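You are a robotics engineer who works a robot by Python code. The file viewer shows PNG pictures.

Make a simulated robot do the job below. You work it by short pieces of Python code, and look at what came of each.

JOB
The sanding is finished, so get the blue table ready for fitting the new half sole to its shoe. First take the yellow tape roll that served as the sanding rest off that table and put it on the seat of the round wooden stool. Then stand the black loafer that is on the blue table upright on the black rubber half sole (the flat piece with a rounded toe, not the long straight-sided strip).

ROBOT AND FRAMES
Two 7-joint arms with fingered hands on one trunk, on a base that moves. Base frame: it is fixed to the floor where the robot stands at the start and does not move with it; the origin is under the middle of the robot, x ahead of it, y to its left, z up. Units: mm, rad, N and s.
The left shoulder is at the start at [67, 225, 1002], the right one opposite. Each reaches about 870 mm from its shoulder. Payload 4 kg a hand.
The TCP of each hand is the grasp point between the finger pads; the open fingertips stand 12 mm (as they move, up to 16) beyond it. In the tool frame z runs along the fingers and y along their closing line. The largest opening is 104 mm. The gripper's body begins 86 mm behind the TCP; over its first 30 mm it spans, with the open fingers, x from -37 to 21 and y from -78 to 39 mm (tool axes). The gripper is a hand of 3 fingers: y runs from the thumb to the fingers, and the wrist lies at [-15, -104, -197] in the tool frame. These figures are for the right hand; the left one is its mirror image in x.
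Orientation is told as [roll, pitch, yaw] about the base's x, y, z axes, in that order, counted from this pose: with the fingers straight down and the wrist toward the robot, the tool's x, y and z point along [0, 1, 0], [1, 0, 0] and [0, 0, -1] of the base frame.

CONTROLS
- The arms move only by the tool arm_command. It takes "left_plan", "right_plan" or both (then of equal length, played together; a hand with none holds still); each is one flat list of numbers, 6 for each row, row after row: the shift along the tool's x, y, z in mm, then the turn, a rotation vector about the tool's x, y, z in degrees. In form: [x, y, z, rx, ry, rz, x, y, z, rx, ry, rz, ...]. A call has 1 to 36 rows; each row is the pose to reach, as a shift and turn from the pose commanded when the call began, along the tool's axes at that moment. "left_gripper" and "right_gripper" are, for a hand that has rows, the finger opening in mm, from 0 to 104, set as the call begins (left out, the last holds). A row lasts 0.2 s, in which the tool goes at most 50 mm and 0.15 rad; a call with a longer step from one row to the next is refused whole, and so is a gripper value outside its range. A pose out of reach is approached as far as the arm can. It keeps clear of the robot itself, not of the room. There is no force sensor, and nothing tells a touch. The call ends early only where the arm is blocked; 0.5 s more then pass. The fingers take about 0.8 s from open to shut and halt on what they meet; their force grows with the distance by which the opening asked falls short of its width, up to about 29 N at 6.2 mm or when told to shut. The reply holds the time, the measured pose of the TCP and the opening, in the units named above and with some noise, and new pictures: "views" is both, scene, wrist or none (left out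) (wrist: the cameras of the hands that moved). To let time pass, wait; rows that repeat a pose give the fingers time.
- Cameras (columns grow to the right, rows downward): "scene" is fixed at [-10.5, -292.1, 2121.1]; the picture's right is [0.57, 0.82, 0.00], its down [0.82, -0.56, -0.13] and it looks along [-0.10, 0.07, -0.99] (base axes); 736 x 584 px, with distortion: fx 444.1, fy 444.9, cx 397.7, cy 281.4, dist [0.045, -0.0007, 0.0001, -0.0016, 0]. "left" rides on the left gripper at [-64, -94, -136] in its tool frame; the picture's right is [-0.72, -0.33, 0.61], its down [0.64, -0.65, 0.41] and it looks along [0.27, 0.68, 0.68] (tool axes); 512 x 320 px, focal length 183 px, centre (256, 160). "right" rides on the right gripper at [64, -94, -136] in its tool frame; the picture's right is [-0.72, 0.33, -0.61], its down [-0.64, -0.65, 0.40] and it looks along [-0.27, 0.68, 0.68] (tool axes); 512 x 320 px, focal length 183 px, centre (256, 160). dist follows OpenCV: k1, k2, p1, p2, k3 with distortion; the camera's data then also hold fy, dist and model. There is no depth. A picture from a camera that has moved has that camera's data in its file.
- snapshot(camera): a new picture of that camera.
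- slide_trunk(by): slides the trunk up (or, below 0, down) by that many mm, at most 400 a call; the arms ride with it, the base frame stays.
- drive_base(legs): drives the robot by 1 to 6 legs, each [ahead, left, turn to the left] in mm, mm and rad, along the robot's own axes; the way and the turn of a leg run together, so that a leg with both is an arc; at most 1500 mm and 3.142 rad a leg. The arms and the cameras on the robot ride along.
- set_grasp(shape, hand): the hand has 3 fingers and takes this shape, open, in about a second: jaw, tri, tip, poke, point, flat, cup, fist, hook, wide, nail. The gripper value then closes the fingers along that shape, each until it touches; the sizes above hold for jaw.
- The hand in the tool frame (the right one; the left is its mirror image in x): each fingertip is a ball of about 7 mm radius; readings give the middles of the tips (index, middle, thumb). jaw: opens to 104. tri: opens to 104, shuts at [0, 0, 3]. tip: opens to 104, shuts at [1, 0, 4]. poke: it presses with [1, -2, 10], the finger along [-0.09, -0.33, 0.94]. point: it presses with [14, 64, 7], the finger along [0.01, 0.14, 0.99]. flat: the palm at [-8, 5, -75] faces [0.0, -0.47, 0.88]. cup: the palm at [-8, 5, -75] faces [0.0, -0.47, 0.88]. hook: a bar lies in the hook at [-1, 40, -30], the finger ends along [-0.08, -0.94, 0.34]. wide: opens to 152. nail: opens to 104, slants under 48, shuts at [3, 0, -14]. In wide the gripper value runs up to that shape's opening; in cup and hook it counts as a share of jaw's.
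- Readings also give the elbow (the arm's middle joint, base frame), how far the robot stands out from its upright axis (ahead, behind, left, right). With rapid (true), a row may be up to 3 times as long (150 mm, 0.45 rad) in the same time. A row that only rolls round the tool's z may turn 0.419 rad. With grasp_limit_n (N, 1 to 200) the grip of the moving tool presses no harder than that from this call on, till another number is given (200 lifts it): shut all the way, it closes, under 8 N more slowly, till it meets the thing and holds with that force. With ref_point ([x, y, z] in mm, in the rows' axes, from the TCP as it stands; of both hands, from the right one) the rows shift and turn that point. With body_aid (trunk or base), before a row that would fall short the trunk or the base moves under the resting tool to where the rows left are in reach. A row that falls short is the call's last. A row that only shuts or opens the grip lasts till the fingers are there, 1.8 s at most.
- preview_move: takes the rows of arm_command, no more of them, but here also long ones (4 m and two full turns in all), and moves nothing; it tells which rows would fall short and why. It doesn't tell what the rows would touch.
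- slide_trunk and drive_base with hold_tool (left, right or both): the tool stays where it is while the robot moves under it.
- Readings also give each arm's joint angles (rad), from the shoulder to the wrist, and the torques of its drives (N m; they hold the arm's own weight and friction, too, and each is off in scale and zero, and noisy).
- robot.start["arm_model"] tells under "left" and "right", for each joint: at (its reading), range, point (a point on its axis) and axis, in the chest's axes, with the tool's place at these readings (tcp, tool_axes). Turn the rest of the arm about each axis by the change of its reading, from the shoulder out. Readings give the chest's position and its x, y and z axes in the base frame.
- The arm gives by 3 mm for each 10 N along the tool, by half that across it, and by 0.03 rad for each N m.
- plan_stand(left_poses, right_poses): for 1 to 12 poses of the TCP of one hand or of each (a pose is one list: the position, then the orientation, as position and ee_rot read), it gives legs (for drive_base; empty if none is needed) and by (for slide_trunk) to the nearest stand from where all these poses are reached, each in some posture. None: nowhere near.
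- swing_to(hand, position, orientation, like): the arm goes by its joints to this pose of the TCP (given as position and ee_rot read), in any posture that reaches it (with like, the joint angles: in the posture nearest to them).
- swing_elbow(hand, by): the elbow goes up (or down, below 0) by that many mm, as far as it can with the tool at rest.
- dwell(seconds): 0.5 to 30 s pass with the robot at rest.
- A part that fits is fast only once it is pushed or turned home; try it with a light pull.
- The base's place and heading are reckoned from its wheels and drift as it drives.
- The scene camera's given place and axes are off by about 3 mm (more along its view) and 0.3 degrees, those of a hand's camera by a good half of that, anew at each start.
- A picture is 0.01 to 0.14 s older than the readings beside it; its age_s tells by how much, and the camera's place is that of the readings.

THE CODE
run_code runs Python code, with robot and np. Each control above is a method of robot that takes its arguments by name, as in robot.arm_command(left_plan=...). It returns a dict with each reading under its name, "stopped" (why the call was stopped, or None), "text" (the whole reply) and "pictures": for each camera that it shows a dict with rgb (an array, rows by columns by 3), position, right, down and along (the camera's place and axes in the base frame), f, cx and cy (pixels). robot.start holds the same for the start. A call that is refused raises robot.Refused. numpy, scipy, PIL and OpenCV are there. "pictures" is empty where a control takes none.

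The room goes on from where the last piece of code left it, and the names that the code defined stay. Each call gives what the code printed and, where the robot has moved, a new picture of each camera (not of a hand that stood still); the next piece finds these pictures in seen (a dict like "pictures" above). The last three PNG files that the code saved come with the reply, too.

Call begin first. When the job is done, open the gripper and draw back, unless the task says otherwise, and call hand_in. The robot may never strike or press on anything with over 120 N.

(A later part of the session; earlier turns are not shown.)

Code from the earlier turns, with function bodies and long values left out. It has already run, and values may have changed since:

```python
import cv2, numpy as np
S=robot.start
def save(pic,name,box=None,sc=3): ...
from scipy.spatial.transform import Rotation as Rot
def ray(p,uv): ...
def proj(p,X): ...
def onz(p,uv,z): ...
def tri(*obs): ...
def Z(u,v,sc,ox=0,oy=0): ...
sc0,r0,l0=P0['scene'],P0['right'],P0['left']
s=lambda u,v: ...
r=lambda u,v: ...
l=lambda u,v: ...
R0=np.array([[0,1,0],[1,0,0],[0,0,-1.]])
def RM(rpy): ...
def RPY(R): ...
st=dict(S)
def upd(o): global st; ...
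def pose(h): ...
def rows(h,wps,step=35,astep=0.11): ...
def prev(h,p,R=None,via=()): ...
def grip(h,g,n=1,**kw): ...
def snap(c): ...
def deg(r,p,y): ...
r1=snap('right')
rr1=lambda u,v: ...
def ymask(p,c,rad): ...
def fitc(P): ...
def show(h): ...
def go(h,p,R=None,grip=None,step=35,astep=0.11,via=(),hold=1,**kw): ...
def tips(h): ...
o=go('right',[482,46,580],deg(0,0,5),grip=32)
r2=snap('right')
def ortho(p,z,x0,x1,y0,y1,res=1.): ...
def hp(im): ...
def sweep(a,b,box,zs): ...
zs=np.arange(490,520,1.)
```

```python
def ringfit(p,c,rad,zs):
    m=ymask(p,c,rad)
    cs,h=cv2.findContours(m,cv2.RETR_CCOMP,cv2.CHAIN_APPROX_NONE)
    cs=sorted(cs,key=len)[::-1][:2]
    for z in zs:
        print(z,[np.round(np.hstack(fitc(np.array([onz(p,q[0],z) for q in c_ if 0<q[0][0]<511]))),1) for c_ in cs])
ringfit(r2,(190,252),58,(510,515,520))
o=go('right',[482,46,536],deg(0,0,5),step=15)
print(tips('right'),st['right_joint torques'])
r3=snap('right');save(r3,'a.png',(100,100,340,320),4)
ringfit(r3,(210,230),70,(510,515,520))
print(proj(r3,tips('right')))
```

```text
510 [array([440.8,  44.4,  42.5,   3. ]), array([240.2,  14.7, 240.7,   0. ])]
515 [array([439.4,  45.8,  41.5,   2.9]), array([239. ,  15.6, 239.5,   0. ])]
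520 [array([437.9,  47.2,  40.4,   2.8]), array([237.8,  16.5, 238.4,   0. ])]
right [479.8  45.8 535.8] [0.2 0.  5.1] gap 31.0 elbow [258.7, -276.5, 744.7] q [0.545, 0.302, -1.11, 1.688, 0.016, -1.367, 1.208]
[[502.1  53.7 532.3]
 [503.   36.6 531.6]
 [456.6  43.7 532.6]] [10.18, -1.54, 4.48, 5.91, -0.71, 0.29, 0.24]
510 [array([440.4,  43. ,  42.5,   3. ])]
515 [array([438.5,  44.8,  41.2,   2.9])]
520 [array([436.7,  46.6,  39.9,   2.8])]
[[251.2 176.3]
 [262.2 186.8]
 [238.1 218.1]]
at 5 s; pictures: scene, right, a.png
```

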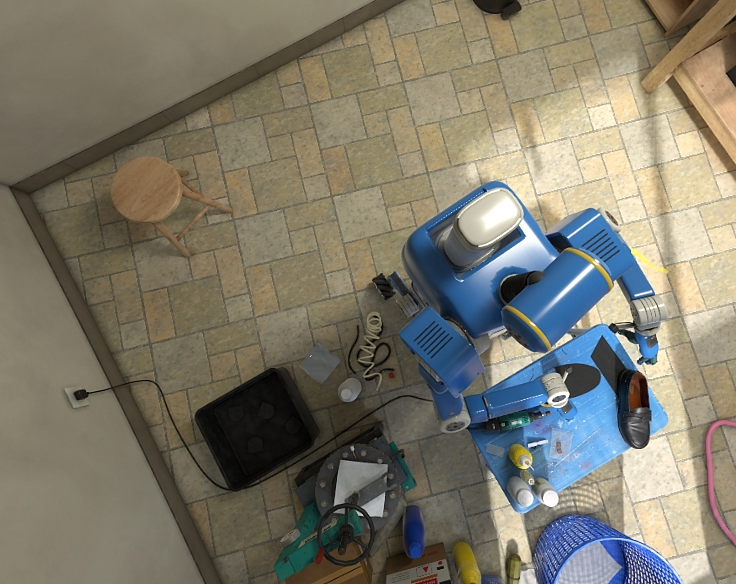

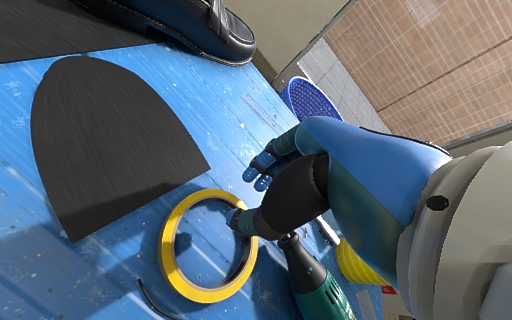

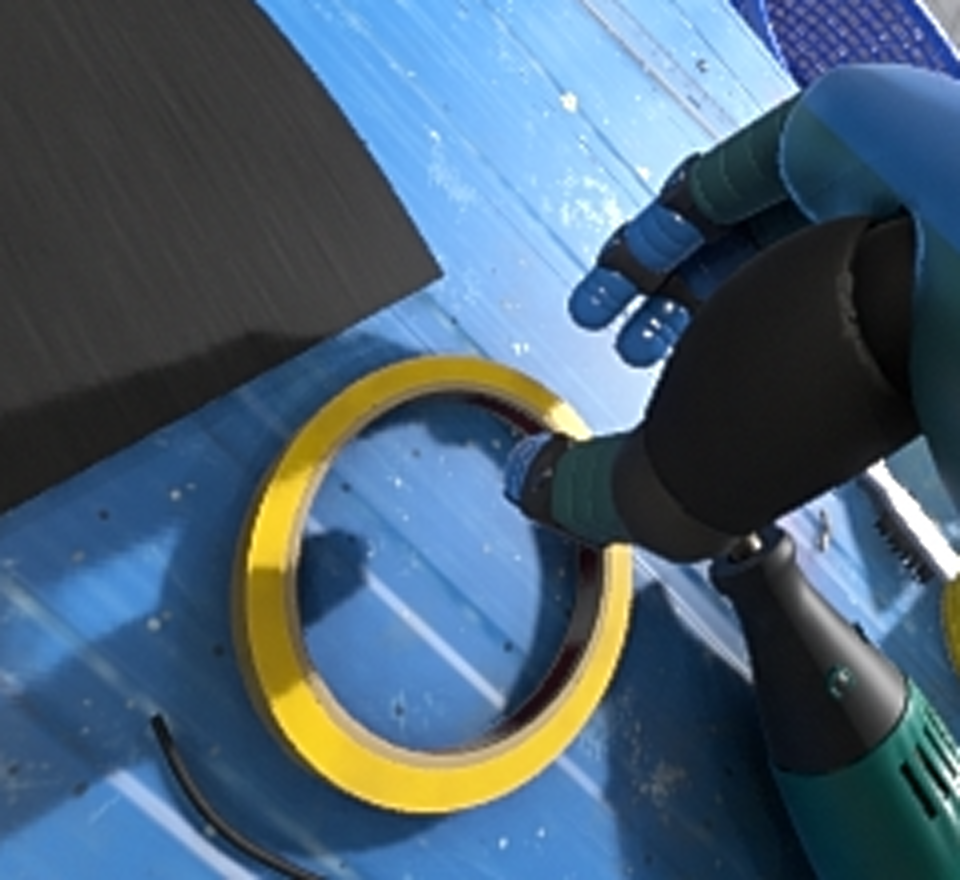

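```python
def rel(h,d,n=1,hold=1,grip=None,quiet=False,**kw):
    p,R=pose(h);d=R.T@np.array(d,float);pl=[]
    for i in range(1,n+1): pl+=[float(x) for x in d*i/n]+[0.,0.,0.]
    pl+=pl[-6:]*hold
    a={h+'_plan':pl}
    if grip is not None:a[h+'_gripper']=grip
    o=upd(robot.arm_command(**a,**kw))
    if not quiet: print(st[h+'_position'],st[h+'_ee_rot'],st[h+'_finger_gap'],st[h+'_joint torques'],st[h+'_fingertips'])
    return o
rel('right',[2,0,-12],2)
for i in range(4):
    rel('right',[0,0,-2.5])
r4=snap('right');save(r4,'a.png',(100,100,340,320),4)
```

```text
[483.4, 45.1, 523.1] [0.003, 0.0, 0.089] 31.0 [10.89, -1.85, 4.82, 5.96, -0.69, 0.27, 0.24] [[5.9, 22.9, 3.5], [-11.2, 22.3, 4.2], [0.0, -23.3, 3.2]]
[482.8, 48.1, 520.0] [0.003, 0.0, 0.089] 31.0 [10.3, -1.06, 4.57, 6.29, -0.78, 0.14, 0.26] [[5.9, 22.9, 3.5], [-11.2, 22.3, 4.2], [0.0, -23.3, 3.2]]
[482.6, 46.8, 518.0] [0.003, 0.0, 0.089] 31.0 [10.51, -2.13, 4.75, 5.9, -0.73, 0.29, 0.23] [[5.9, 22.9, 3.5], [-11.2, 22.3, 4.2], [0.0, -23.3, 3.2]]
[481.9, 48.1, 514.4] [0.003, 0.0, 0.089] 31.0 [10.34, -2.03, 4.47, 5.7, -0.76, 0.26, 0.24] [[5.9, 22.9, 3.5], [-11.2, 22.3, 4.2], [0.0, -23.3, 3.2]]
[481.8, 46.3, 512.9] [0.003, 0.0, 0.089] 31.0 [9.91, -0.95, 4.64, 5.73, -0.76, 0.31, 0.23] [[5.9, 22.9, 3.5], [-11.2, 22.3, 4.2], [0.0, -23.3, 3.2]]
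at 9 s; pictures: scene, right, a.png
```

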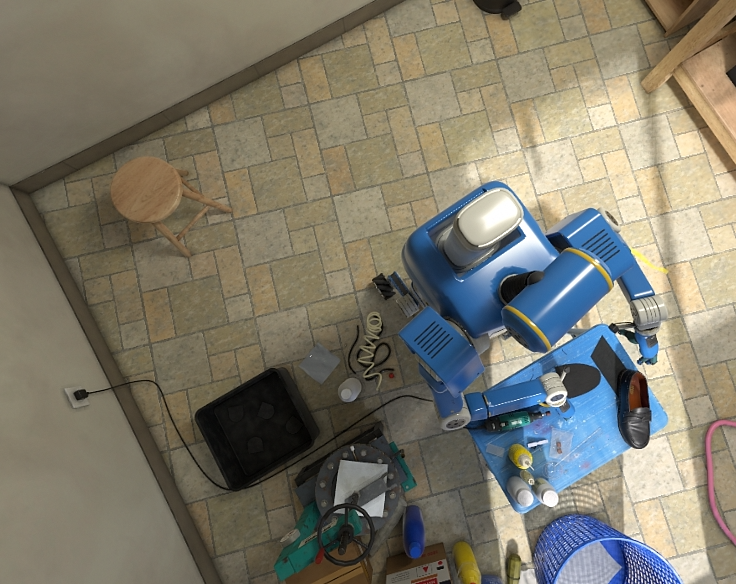

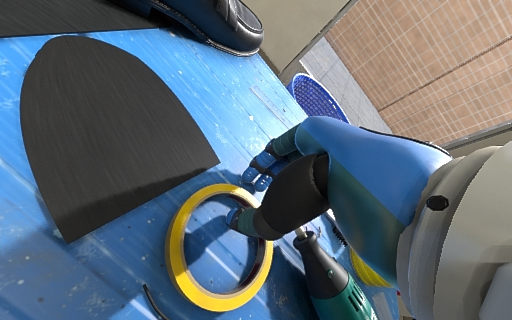

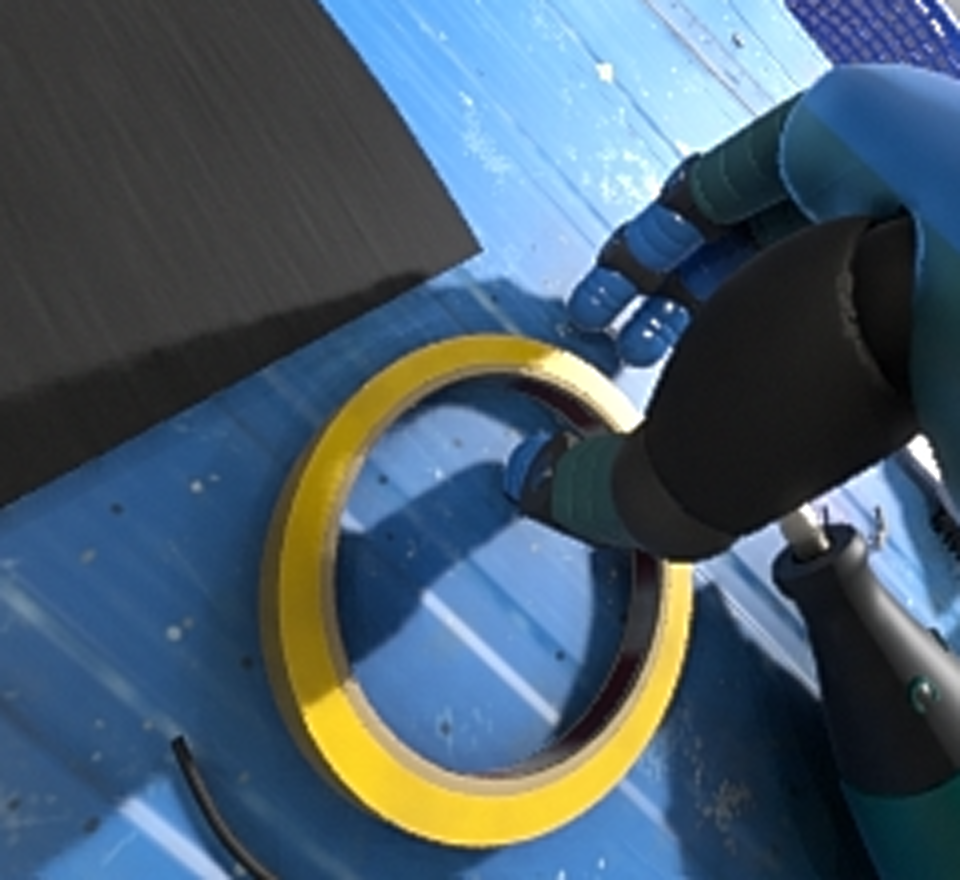

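```python
for i in range(2):
    rel('right',[0,0,-1.5])
r4=snap('right');save(r4,'a.png',(180,130,300,250),8)
```

```text
[482.2, 46.6, 512.9] [0.003, 0.0, 0.089] 31.0 [9.66, -1.36, 4.41, 5.94, -0.46, 0.16, 0.23] [[5.9, 22.9, 3.5], [-11.2, 22.3, 4.2], [0.0, -23.3, 3.2]]
[482.4, 46.7, 512.8] [0.005, -0.002, 0.089] 32.7 [8.49, -0.74, 3.5, 4.76, -0.22, -0.02, 0.12] [[5.9, 22.9, 3.5], [-11.2, 22.3, 4.2], [0.0, -23.3, 3.2]]
at 10 s; pictures: scene, a.png
```

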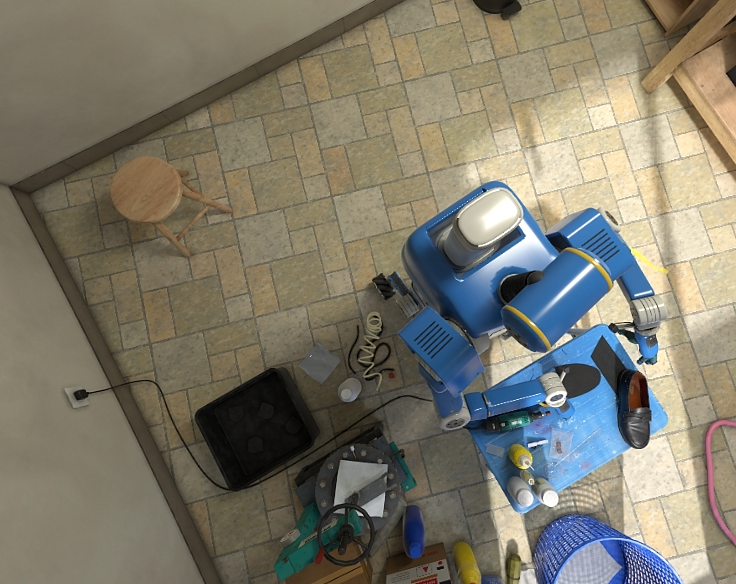

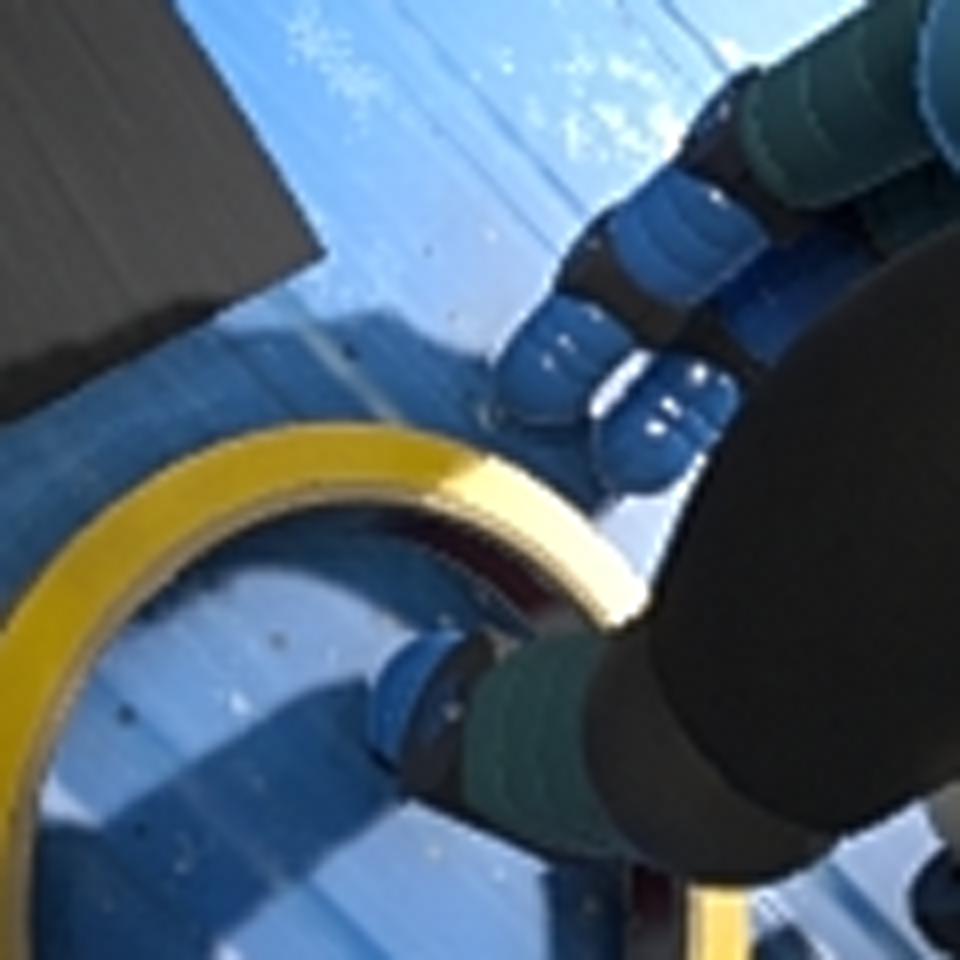

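```python
rel('right',[0,0,3.8])
o=grip('right',0,n=4,grasp_limit_n=15)
r5=snap('right');save(r5,'a.png',(130,130,340,320),4)
rel('right',[0,0,24],3)
r6=snap('right');save(r6,'b.png',(130,130,340,320),4)
```

```text
[482.4, 47.3, 512.3] [0.005, 0.002, 0.089] 32.8 [11.03, -1.0, 4.62, 6.21, -0.65, 0.16, 0.2] [[5.9, 22.9, 3.5], [-11.2, 22.3, 4.2], [0.0, -23.3, 3.2]]
right [482.7  46.2 515. ] [0.2 0.  5.1] gap 1.1 elbow [251.9, -274.6, 737.9] q [0.529, 0.284, -1.121, 1.621, -0.01, -1.306, 1.216]
[[7.7, 4.1, 4.9], [-11.1, 8.4, 2.7], [0.0, -12.3, 2.9]]
[482.8, 46.4, 538.0] [0.003, 0.0, 0.089] 2.3 [11.21, -1.63, 4.84, 5.87, -0.72, 0.21, 0.21] [[4.9, 6.6, 4.3], [-11.1, 8.4, 2.7], [-0.7, -12.0, 2.5]]
at 14 s; pictures: scene, right, a.png, b.png
```

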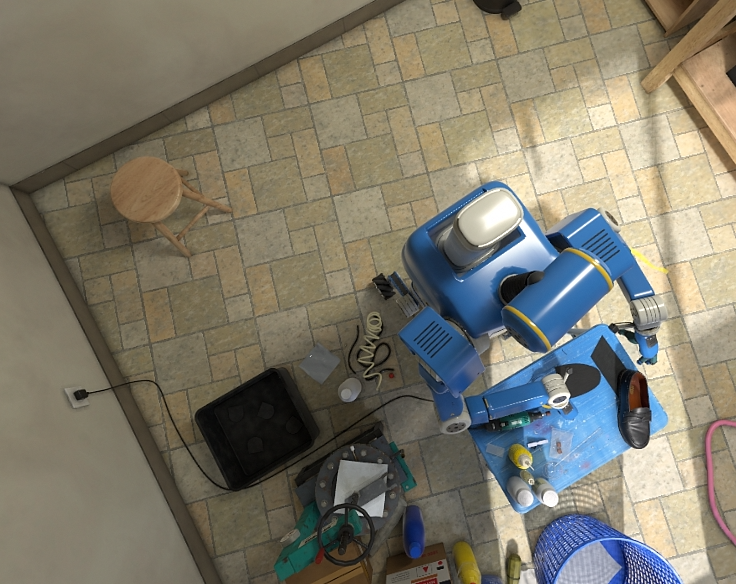

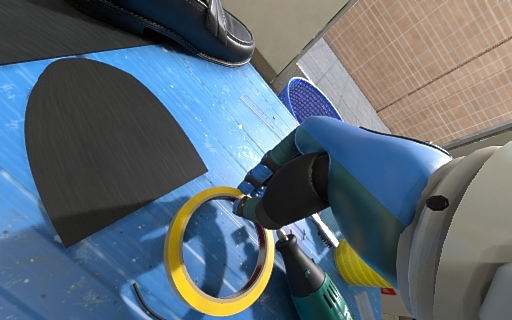

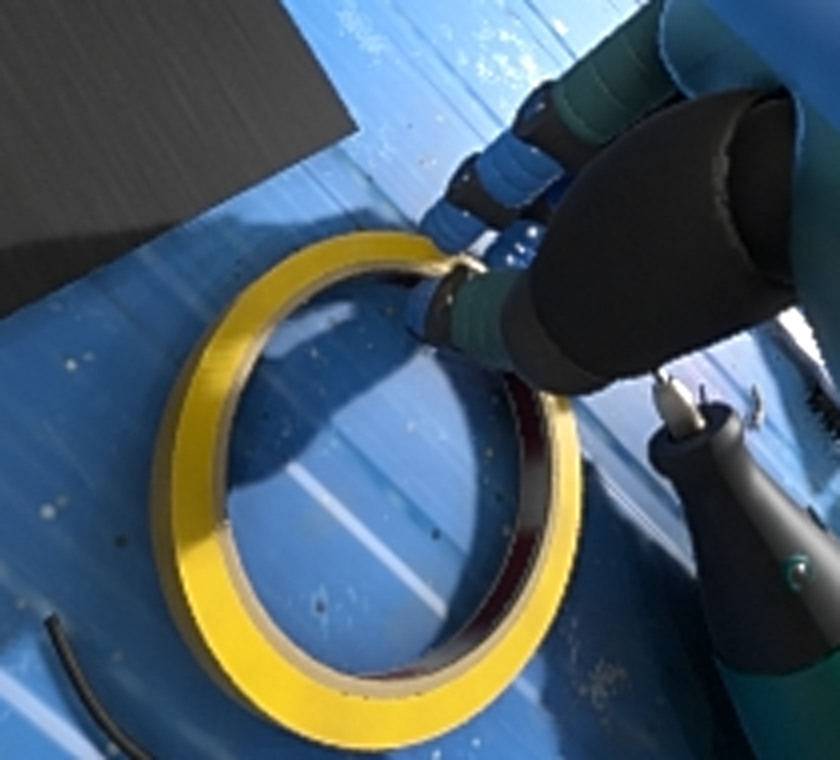

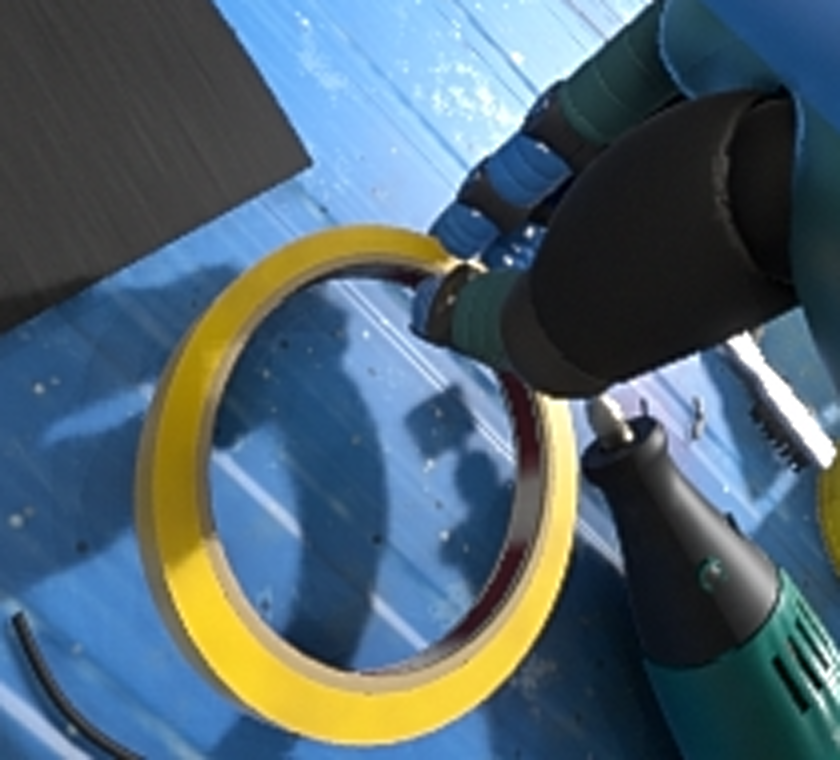

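```python
upd(robot.dwell(seconds=4));show('right');print(st['right_fingertips'])
r7=snap('right');save(r7,'a.png',(130,130,340,320),4)
def ringtool(p,h='right'):
    m=ymask(p,(220,250),80)
    return m.sum(),np.argwhere(m).mean(0)
print(ringtool(r5),ringtool(r6),ringtool(r7))
```

```text
right [482.7  46.6 537.8] [0.2 0.  5.1] gap 1.0 elbow [259.3, -279.1, 743.3] q [0.555, 0.304, -1.112, 1.684, 0.026, -1.365, 1.211]
[[9.5, 3.8, 4.0], [-11.1, 8.5, 4.1], [1.0, -12.0, 3.0]]
(np.uint64(2708), array([265.4, 211.6])) (np.uint64(2827), array([263.9, 207.3])) (np.uint64(2623), array([266.3, 212.8]))
at 18 s; pictures: scene, a.png
```

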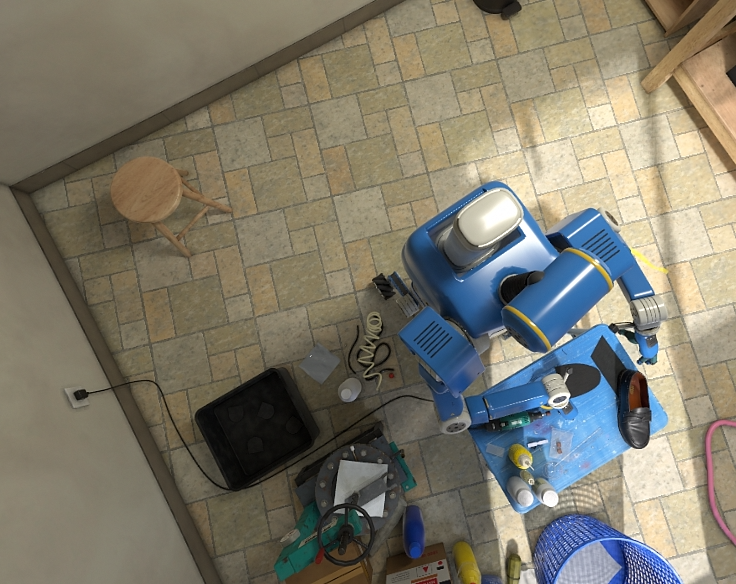

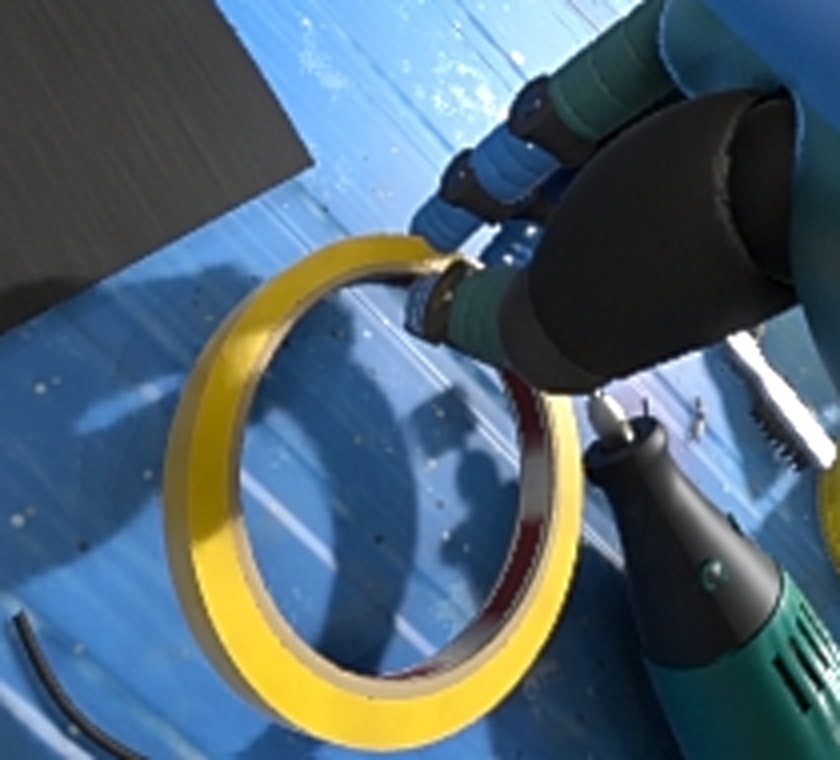

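```python
ims=[]
for i in range(8):
    upd(robot.dwell(seconds=1));p=snap('right');ims.append(p['rgb'][140:320,150:310])
    print(st['right_finger_gap'],st['right_fingertips'],ringtool(p))
save(np.vstack([np.hstack(ims[:4]),np.hstack(ims[4:])]),'a.png',None,2.2)
```

```text
1.1 [[10.6, 3.2, 3.5], [-11.1, 8.5, 4.1], [1.1, -13.7, 2.9]] (np.uint64(2662), array([266.6, 213.3]))
1.4 [[9.0, 2.9, 4.6], [-11.1, 8.5, 4.1], [1.1, -13.7, 2.9]] (np.uint64(2638), array([267.1, 213.8]))
1.2 [[10.1, 2.8, 4.1], [-11.1, 8.5, 4.1], [1.6, -12.6, 3.3]] (np.uint64(2660), array([265.7, 213.1]))
1.2 [[10.1, 2.8, 4.1], [-11.1, 8.5, 4.1], [1.6, -12.6, 3.3]] (np.uint64(2639), array([265.9, 213.2]))
1.0 [[12.2, 2.1, 3.8], [-11.1, 8.5, 4.1], [3.0, -13.7, 4.5]] (np.uint64(2622), array([266.1, 212.7]))
1.0 [[12.2, 2.1, 3.8], [-11.1, 8.5, 4.1], [3.0, -13.7, 4.5]] (np.uint64(2646), array([265.5, 212.5]))
1.0 [[12.2, 2.1, 3.8], [-11.1, 8.5, 4.1], [3.0, -13.7, 4.5]] (np.uint64(2662), array([265.1, 212.2]))
1.4 [[12.8, 3.0, 4.7], [-9.9, 8.1, 3.9], [2.5, -12.9, 2.7]] (np.uint64(2657), array([265.1, 211.6]))
at 26 s; pictures: scene, a.png
```

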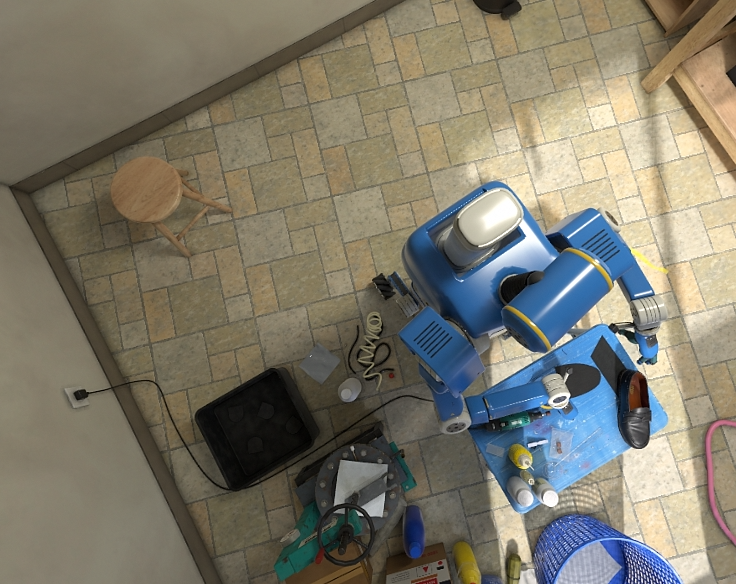

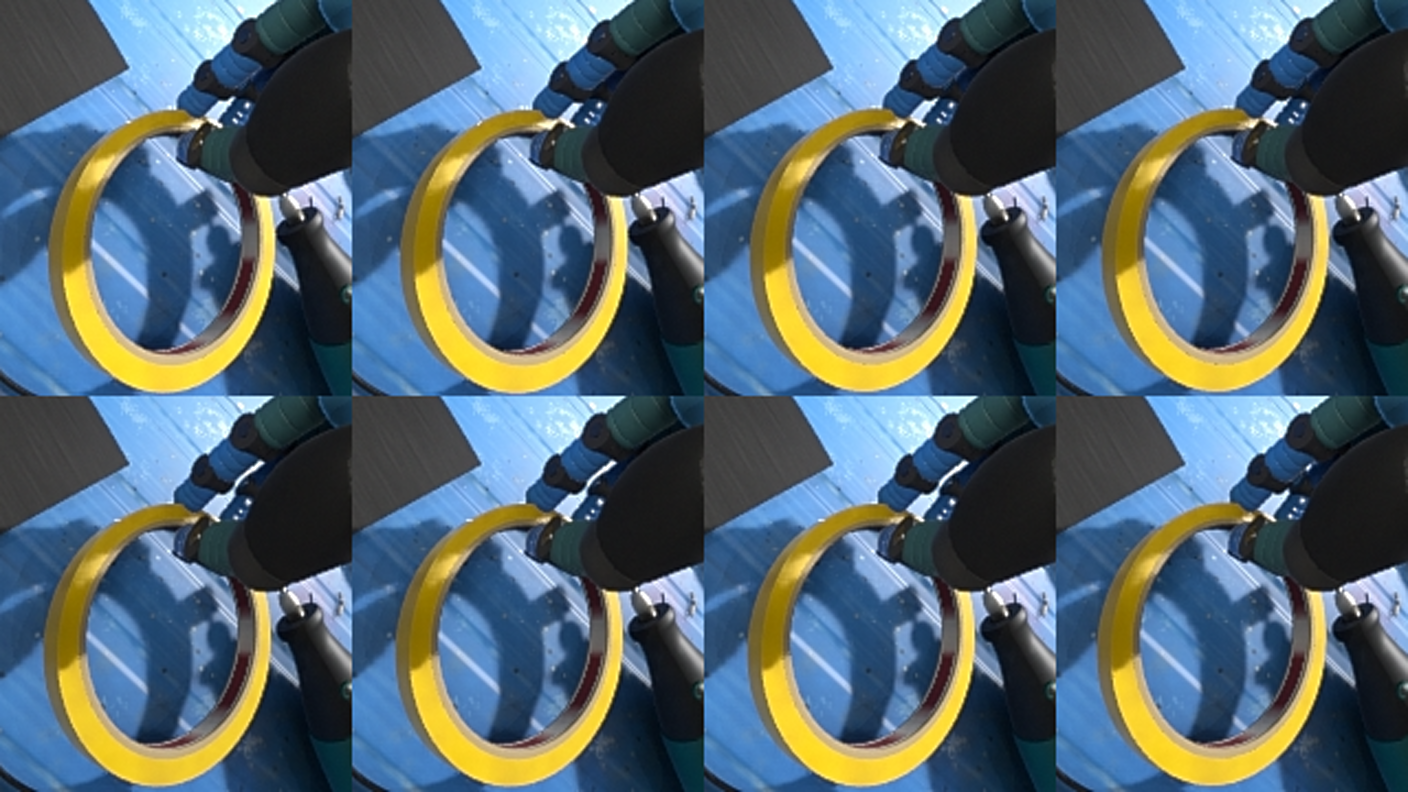

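```python
ims=[]
for i in range(8):
    upd(robot.dwell(seconds=3));p=snap('right');ims.append(p['rgb'][140:320,150:310])
    print(st['right_finger_gap'],st['right_fingertips'],ringtool(p))
save(np.vstack([np.hstack(ims[:4]),np.hstack(ims[4:])]),'a.png',None,2.2)
```

```text
1.4 [[12.8, 3.0, 4.7], [-9.9, 8.1, 3.9], [2.5, -12.9, 2.7]] (np.uint64(2765), array([264. , 210.1]))
1.4 [[12.8, 3.0, 4.7], [-9.9, 8.1, 3.9], [2.5, -12.9, 2.7]] (np.uint64(2655), array([265.1, 211.8]))
1.4 [[12.8, 3.0, 4.7], [-9.9, 8.1, 3.9], [2.5, -12.9, 2.7]] (np.uint64(2626), array([265.6, 211.9]))
1.4 [[12.8, 3.0, 4.7], [-9.9, 8.1, 3.9], [2.5, -12.9, 2.7]] (np.uint64(2753), array([264.1, 210.3]))
1.4 [[12.8, 3.0, 4.7], [-9.9, 8.1, 3.9], [2.5, -12.9, 2.7]] (np.uint64(2747), array([264.1, 210.5]))
1.4 [[12.8, 3.0, 4.7], [-9.9, 8.1, 3.9], [2.5, -12.9, 2.7]] (np.uint64(2671), array([265. , 211.4]))
1.4 [[12.8, 3.0, 4.7], [-9.9, 8.1, 3.9], [2.5, -12.9, 2.7]] (np.uint64(2772), array([263.9, 210.1]))
2.9 [[2.7, 6.0, 3.6], [-10.6, 6.4, 3.1], [-0.1, -10.9, 2.4]] (np.uint64(2898), array([261.9, 204.4]))
at 50 s; pictures: scene, a.png
```

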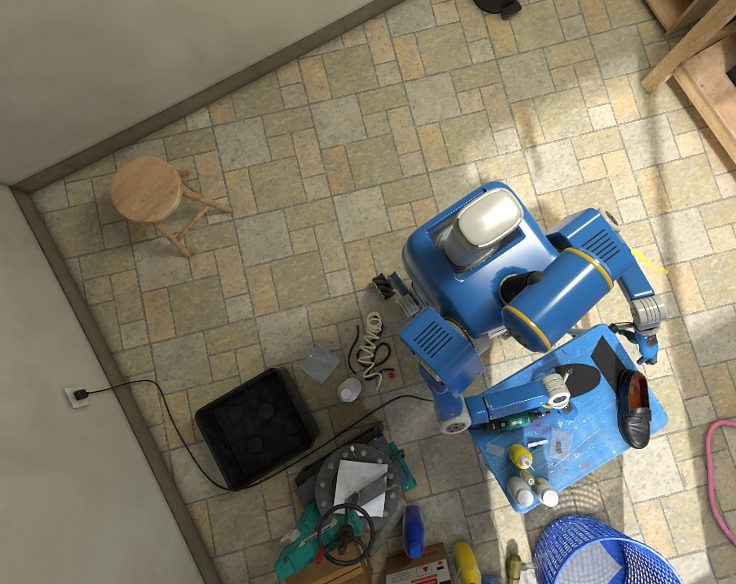

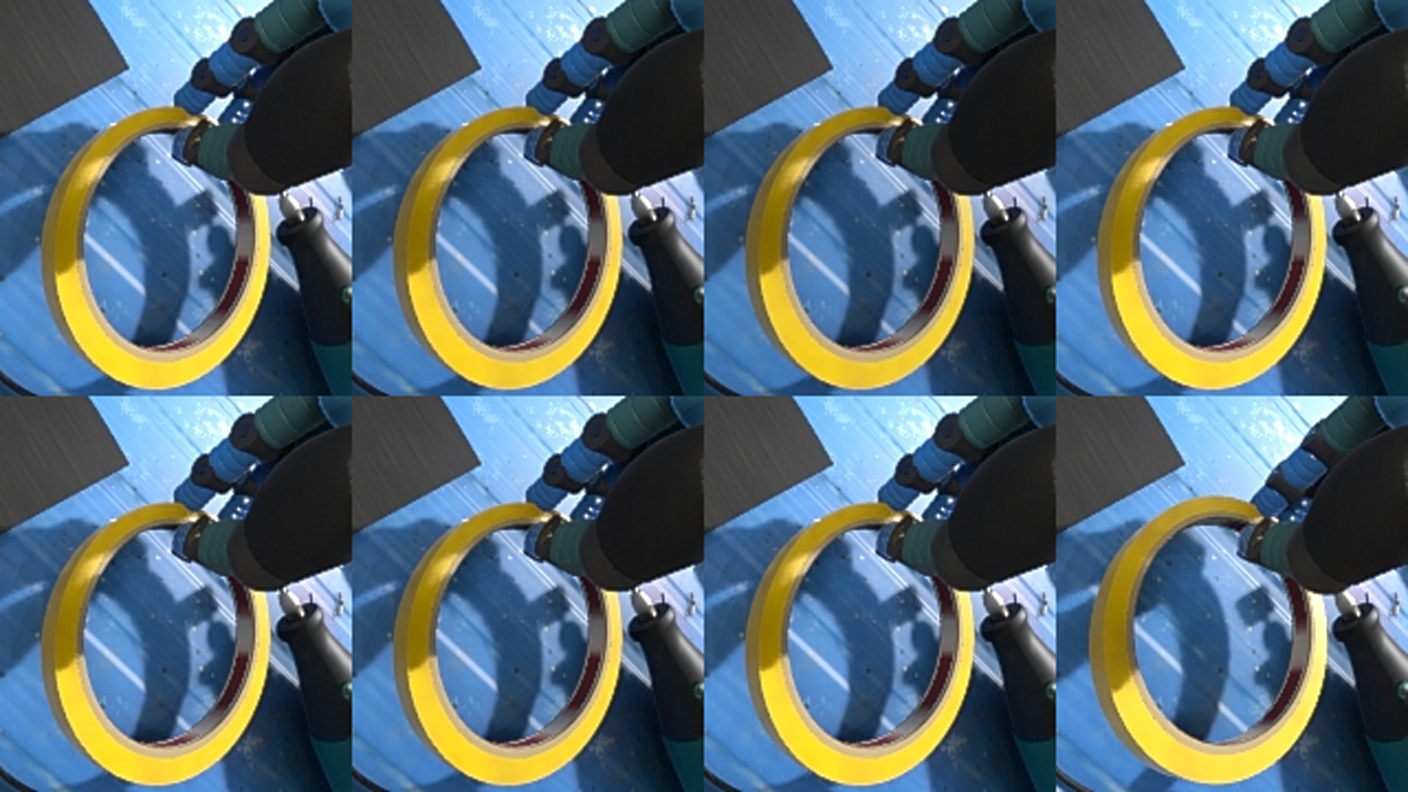

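```python
rel('right',[0,0,-10],2)
o=grip('right',0,n=2,grasp_limit_n=8)
ims=[]
for i in range(16):
    upd(robot.dwell(seconds=1.5));p=snap('right');ims.append(p['rgb'][140:320,150:310])
    print(st['right_finger_gap'],st['right_fingertips'],ringtool(p))
ims=ims[1::2]
save(np.vstack([np.hstack(ims[:4]),np.hstack(ims[4:])]),'a.png',None,2.2)
```

```text
[482.3, 46.7, 527.1] [0.003, 0.0, 0.09] 1.9 [10.25, -1.25, 5.03, 6.13, -0.72, 0.26, 0.22] [[2.8, 5.4, 4.1], [-10.6, 6.4, 3.1], [-1.9, -11.3, 3.1]]
right [482.4  46.4 527.1] [0.2 0.  5.1] gap 2.0 elbow [259.1, -278.0, 741.7] q [0.546, 0.3, -1.119, 1.662, 0.012, -1.342, 1.216]
[[5.3, 4.2, 4.3], [-10.3, 8.3, 3.1], [-3.2, -12.9, 2.0]]
1.6 [[7.6, 4.8, 4.1], [-10.6, 6.5, 3.4], [-1.0, -12.7, 2.5]] (np.uint64(2653), array([266. , 211.3]))
2.3 [[7.6, 4.8, 4.1], [-10.8, 5.8, 2.7], [-0.6, -13.2, 2.7]] (np.uint64(2850), array([263.8, 207.7]))
0.6 [[7.6, 4.8, 4.1], [-11.6, 6.4, 1.8], [-0.1, -13.6, 3.7]] (np.uint64(2890), array([262.5, 206.2]))
0.6 [[7.6, 4.8, 4.1], [-11.6, 6.4, 1.8], [-0.1, -13.6, 3.7]] (np.uint64(2890), array([261.8, 205.9]))
0.6 [[7.6, 4.8, 4.1], [-11.6, 6.4, 1.8], [-0.1, -13.6, 3.7]] (np.uint64(2907), array([261.8, 205.4]))
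0.6 [[7.6, 4.8, 4.1], [-10.4, 7.4, 2.3], [-0.1, -13.6, 3.7]] (np.uint64(2808), array([262.9, 207.5]))
0.7 [[6.2, 5.5, 5.1], [-10.4, 7.4, 2.3], [-0.1, -13.6, 3.7]] (np.uint64(2856), array([261.9, 205.8]))
0.7 [[6.2, 5.5, 5.1], [-10.4, 7.4, 2.3], [-0.1, -13.6, 3.7]] (np.uint64(2811), array([262.3, 206.5]))
0.7 [[6.2, 5.5, 5.1], [-10.4, 7.4, 2.3], [-0.1, -13.6, 3.7]] (np.uint64(2861), array([261.6, 205.1]))
0.7 [[6.2, 5.5, 5.1], [-10.4, 7.4, 2.3], [-0.1, -13.6, 3.7]] (np.uint64(2833), array([262.1, 206.3]))
0.7 [[6.2, 5.5, 5.1], [-10.4, 7.4, 2.3], [-0.1, -13.6, 3.7]] (np.uint64(2808), array([262.3, 206.5]))
0.7 [[6.2, 5.5, 5.1], [-10.4, 7.4, 2.3], [-0.1, -13.6, 3.7]] (np.uint64(2831), array([262.1, 206.3]))
1.5 [[5.8, 5.7, 4.9], [-9.9, 6.8, 2.3], [1.1, -12.6, 4.0]] (np.uint64(2950), array([260.4, 202.6]))
2.0 [[5.8, 5.7, 4.9], [-9.9, 6.8, 2.3], [0.9, -13.2, 3.8]] (np.uint64(2927), array([261. , 202.8]))
1.9 [[6.7, 4.2, 4.7], [-9.9, 6.8, 2.3], [0.0, -12.7, 3.2]] (np.uint64(2933), array([261.1, 203.1]))
1.9 [[6.7, 4.2, 4.7], [-9.9, 6.8, 2.3], [0.0, -12.7, 3.2]] (np.uint64(2918), array([262.1, 204.5]))
at 76 s; pictures: scene, right, a.png
```

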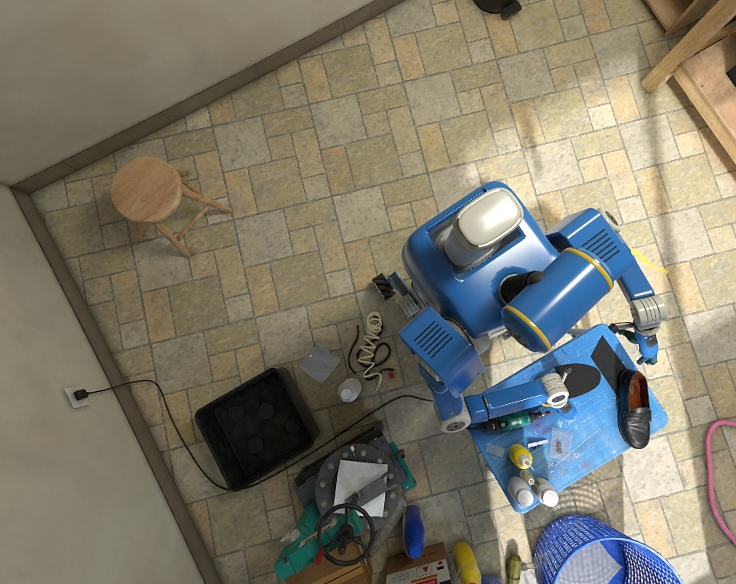

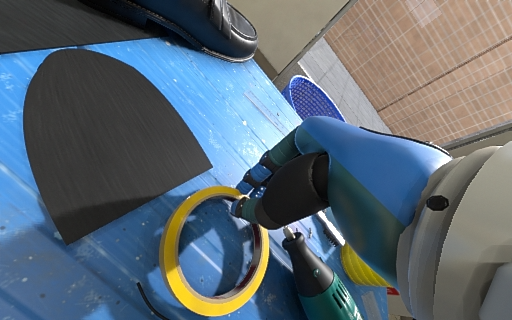

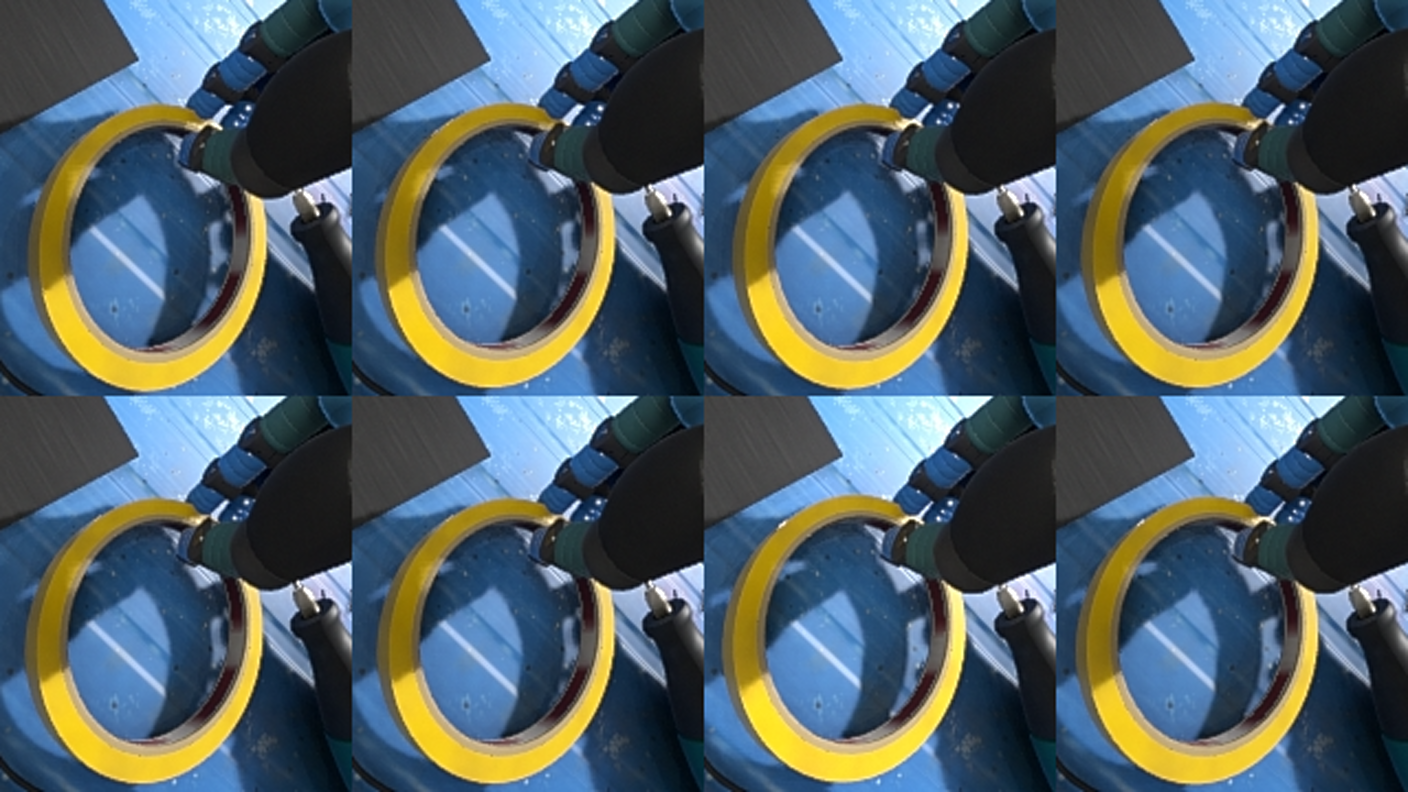

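```python
o=go('right',[480,-40,760],deg(0,0,5),step=25,via=[([482,46,640],None)])
print(st['right_fingertips'],ringtool(snap('right')), st['stands out'])
F=[onz(sc0,Z(u,v,3,60,120),10) for u,v in ((512,270),(386,402),(380,159))]
print(F,(F[1]+F[2])/2)
seat=[(153,215),(165,165),(200,127),(255,110),(310,122),(350,160),(362,200),(345,250),(305,292),(255,305),(205,295),(168,260)]
for z in (400,430,460,490,520): print(z,fitc(np.array([onz(sc0,Z(u,v,3,60,120),z) for u,v in seat])))
for uv in [(28,193),(200,103),(400,3)]: print(onz(sc0,uv,0))
```

```text
right [480.9 -40.4 761.8] [-0.1  0.2  5. ] gap 0.8 elbow [301.1, -336.6, 803.1] q [0.698, 0.504, -0.724, 2.225, 0.401, -1.876, 1.028]
[[5.9, 5.0, 4.0], [-9.9, 6.8, 2.3], [-1.2, -13.3, 4.3]] (np.uint64(3710), array([258.6, 208.9])) [530.0, 305.0, 505.0, 408.0]
[array([-978.4, -611.4,   10. ]), array([-906.1, -889. ,   10. ]), array([-1253.2,  -687.8,    10. ])] [-1079.6  -788.4    10. ]
400 (array([-1056.3,  -779.3]), np.float64(132.0785339399544), np.float64(1.28655341420112))
430 (array([-1038. ,  -770.8]), np.float64(129.77631093245668), np.float64(1.264127870986886))
460 (array([-1019.8,  -762.3]), np.float64(127.47408792496259), np.float64(1.2417023277726433))
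490 (array([-1001.6,  -753.8]), np.float64(125.17186491746861), np.float64(1.2192767845583916))
520 (array([-983.3, -745.3]), np.float64(122.86964190997573), np.float64(1.1968512413441503))
[-1580.3 -1353.7     0. ]
[-1526.4  -445.2     0. ]
[-1410.6   684.7     0. ]
at 78 s; pictures: scene, right
```

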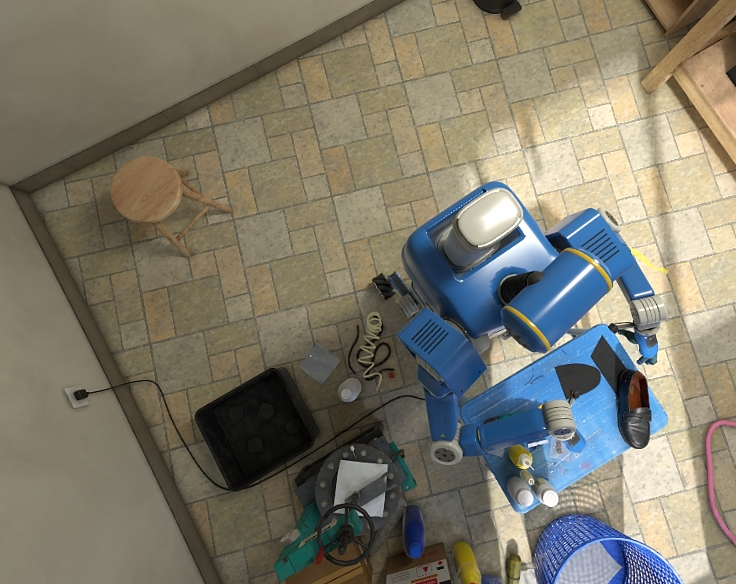

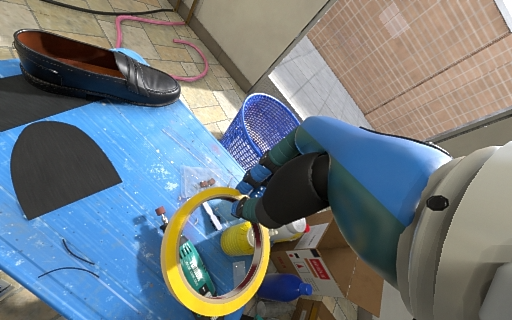

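```python
rc=snap('right')
o=upd(robot.drive_base(legs=[[-640,20,0],[0,0,-1.955]]))
print(o['text'])
r8=snap('right');l8=snap('left');save(r8,'a.png',None,2.5);save(l8,'b.png',None,2.5)
```

```text
clock: 86.4
left_position: [-519.4, -463.1, 726.3]
left_ee_rot: [0.001, 0.002, -1.934]
left_finger_gap: 103.4
left_shape: jaw
left_fingertips: [[-6.3, 58.0, 2.6], [10.2, 58.8, 4.3], [-0.3, -58.9, 2.3]]
left_joint angles: [-0.136, 0.67, 0.112, 2.503, 0.571, -1.623, 0.435]
left_joint torques: [5.17, 4.77, 5.36, 3.33, -0.14, 0.56, 0.01]
left_elbow: [-268.6, -182.3, 752.0]
right_position: [-855.5, -415.0, 761.1]
right_ee_rot: [-0.002, 0.006, -1.847]
right_finger_gap: 1.4
right_shape: jaw
right_fingertips: [[5.0, 4.7, 4.8], [-11.2, 5.5, 2.1], [-1.2, -13.3, 4.3]]
right_joint angles: [0.698, 0.504, -0.724, 2.225, 0.4, -1.874, 1.028]
right_joint torques: [12.49, 1.46, 5.42, 4.0, -0.67, 0.31, 0.24]
right_elbow: [-1070.2, -146.4, 801.1]
trunk travel left (down, up): [-417.0, 523.0]
robot x, y, heading: [-646.8, 23.3, -1.934]
stands out: [530.0, 348.0, 505.0, 408.0]
chest position: [-647.0, 17.8, 1001.6]
chest axes: [[-0.3558, -0.9345, -0.0019], [0.9345, -0.3558, -0.0006], [-0.0001, -0.0019, 1.0]]
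at 86 s; pictures: scene, right, left, a.png, b.png
```

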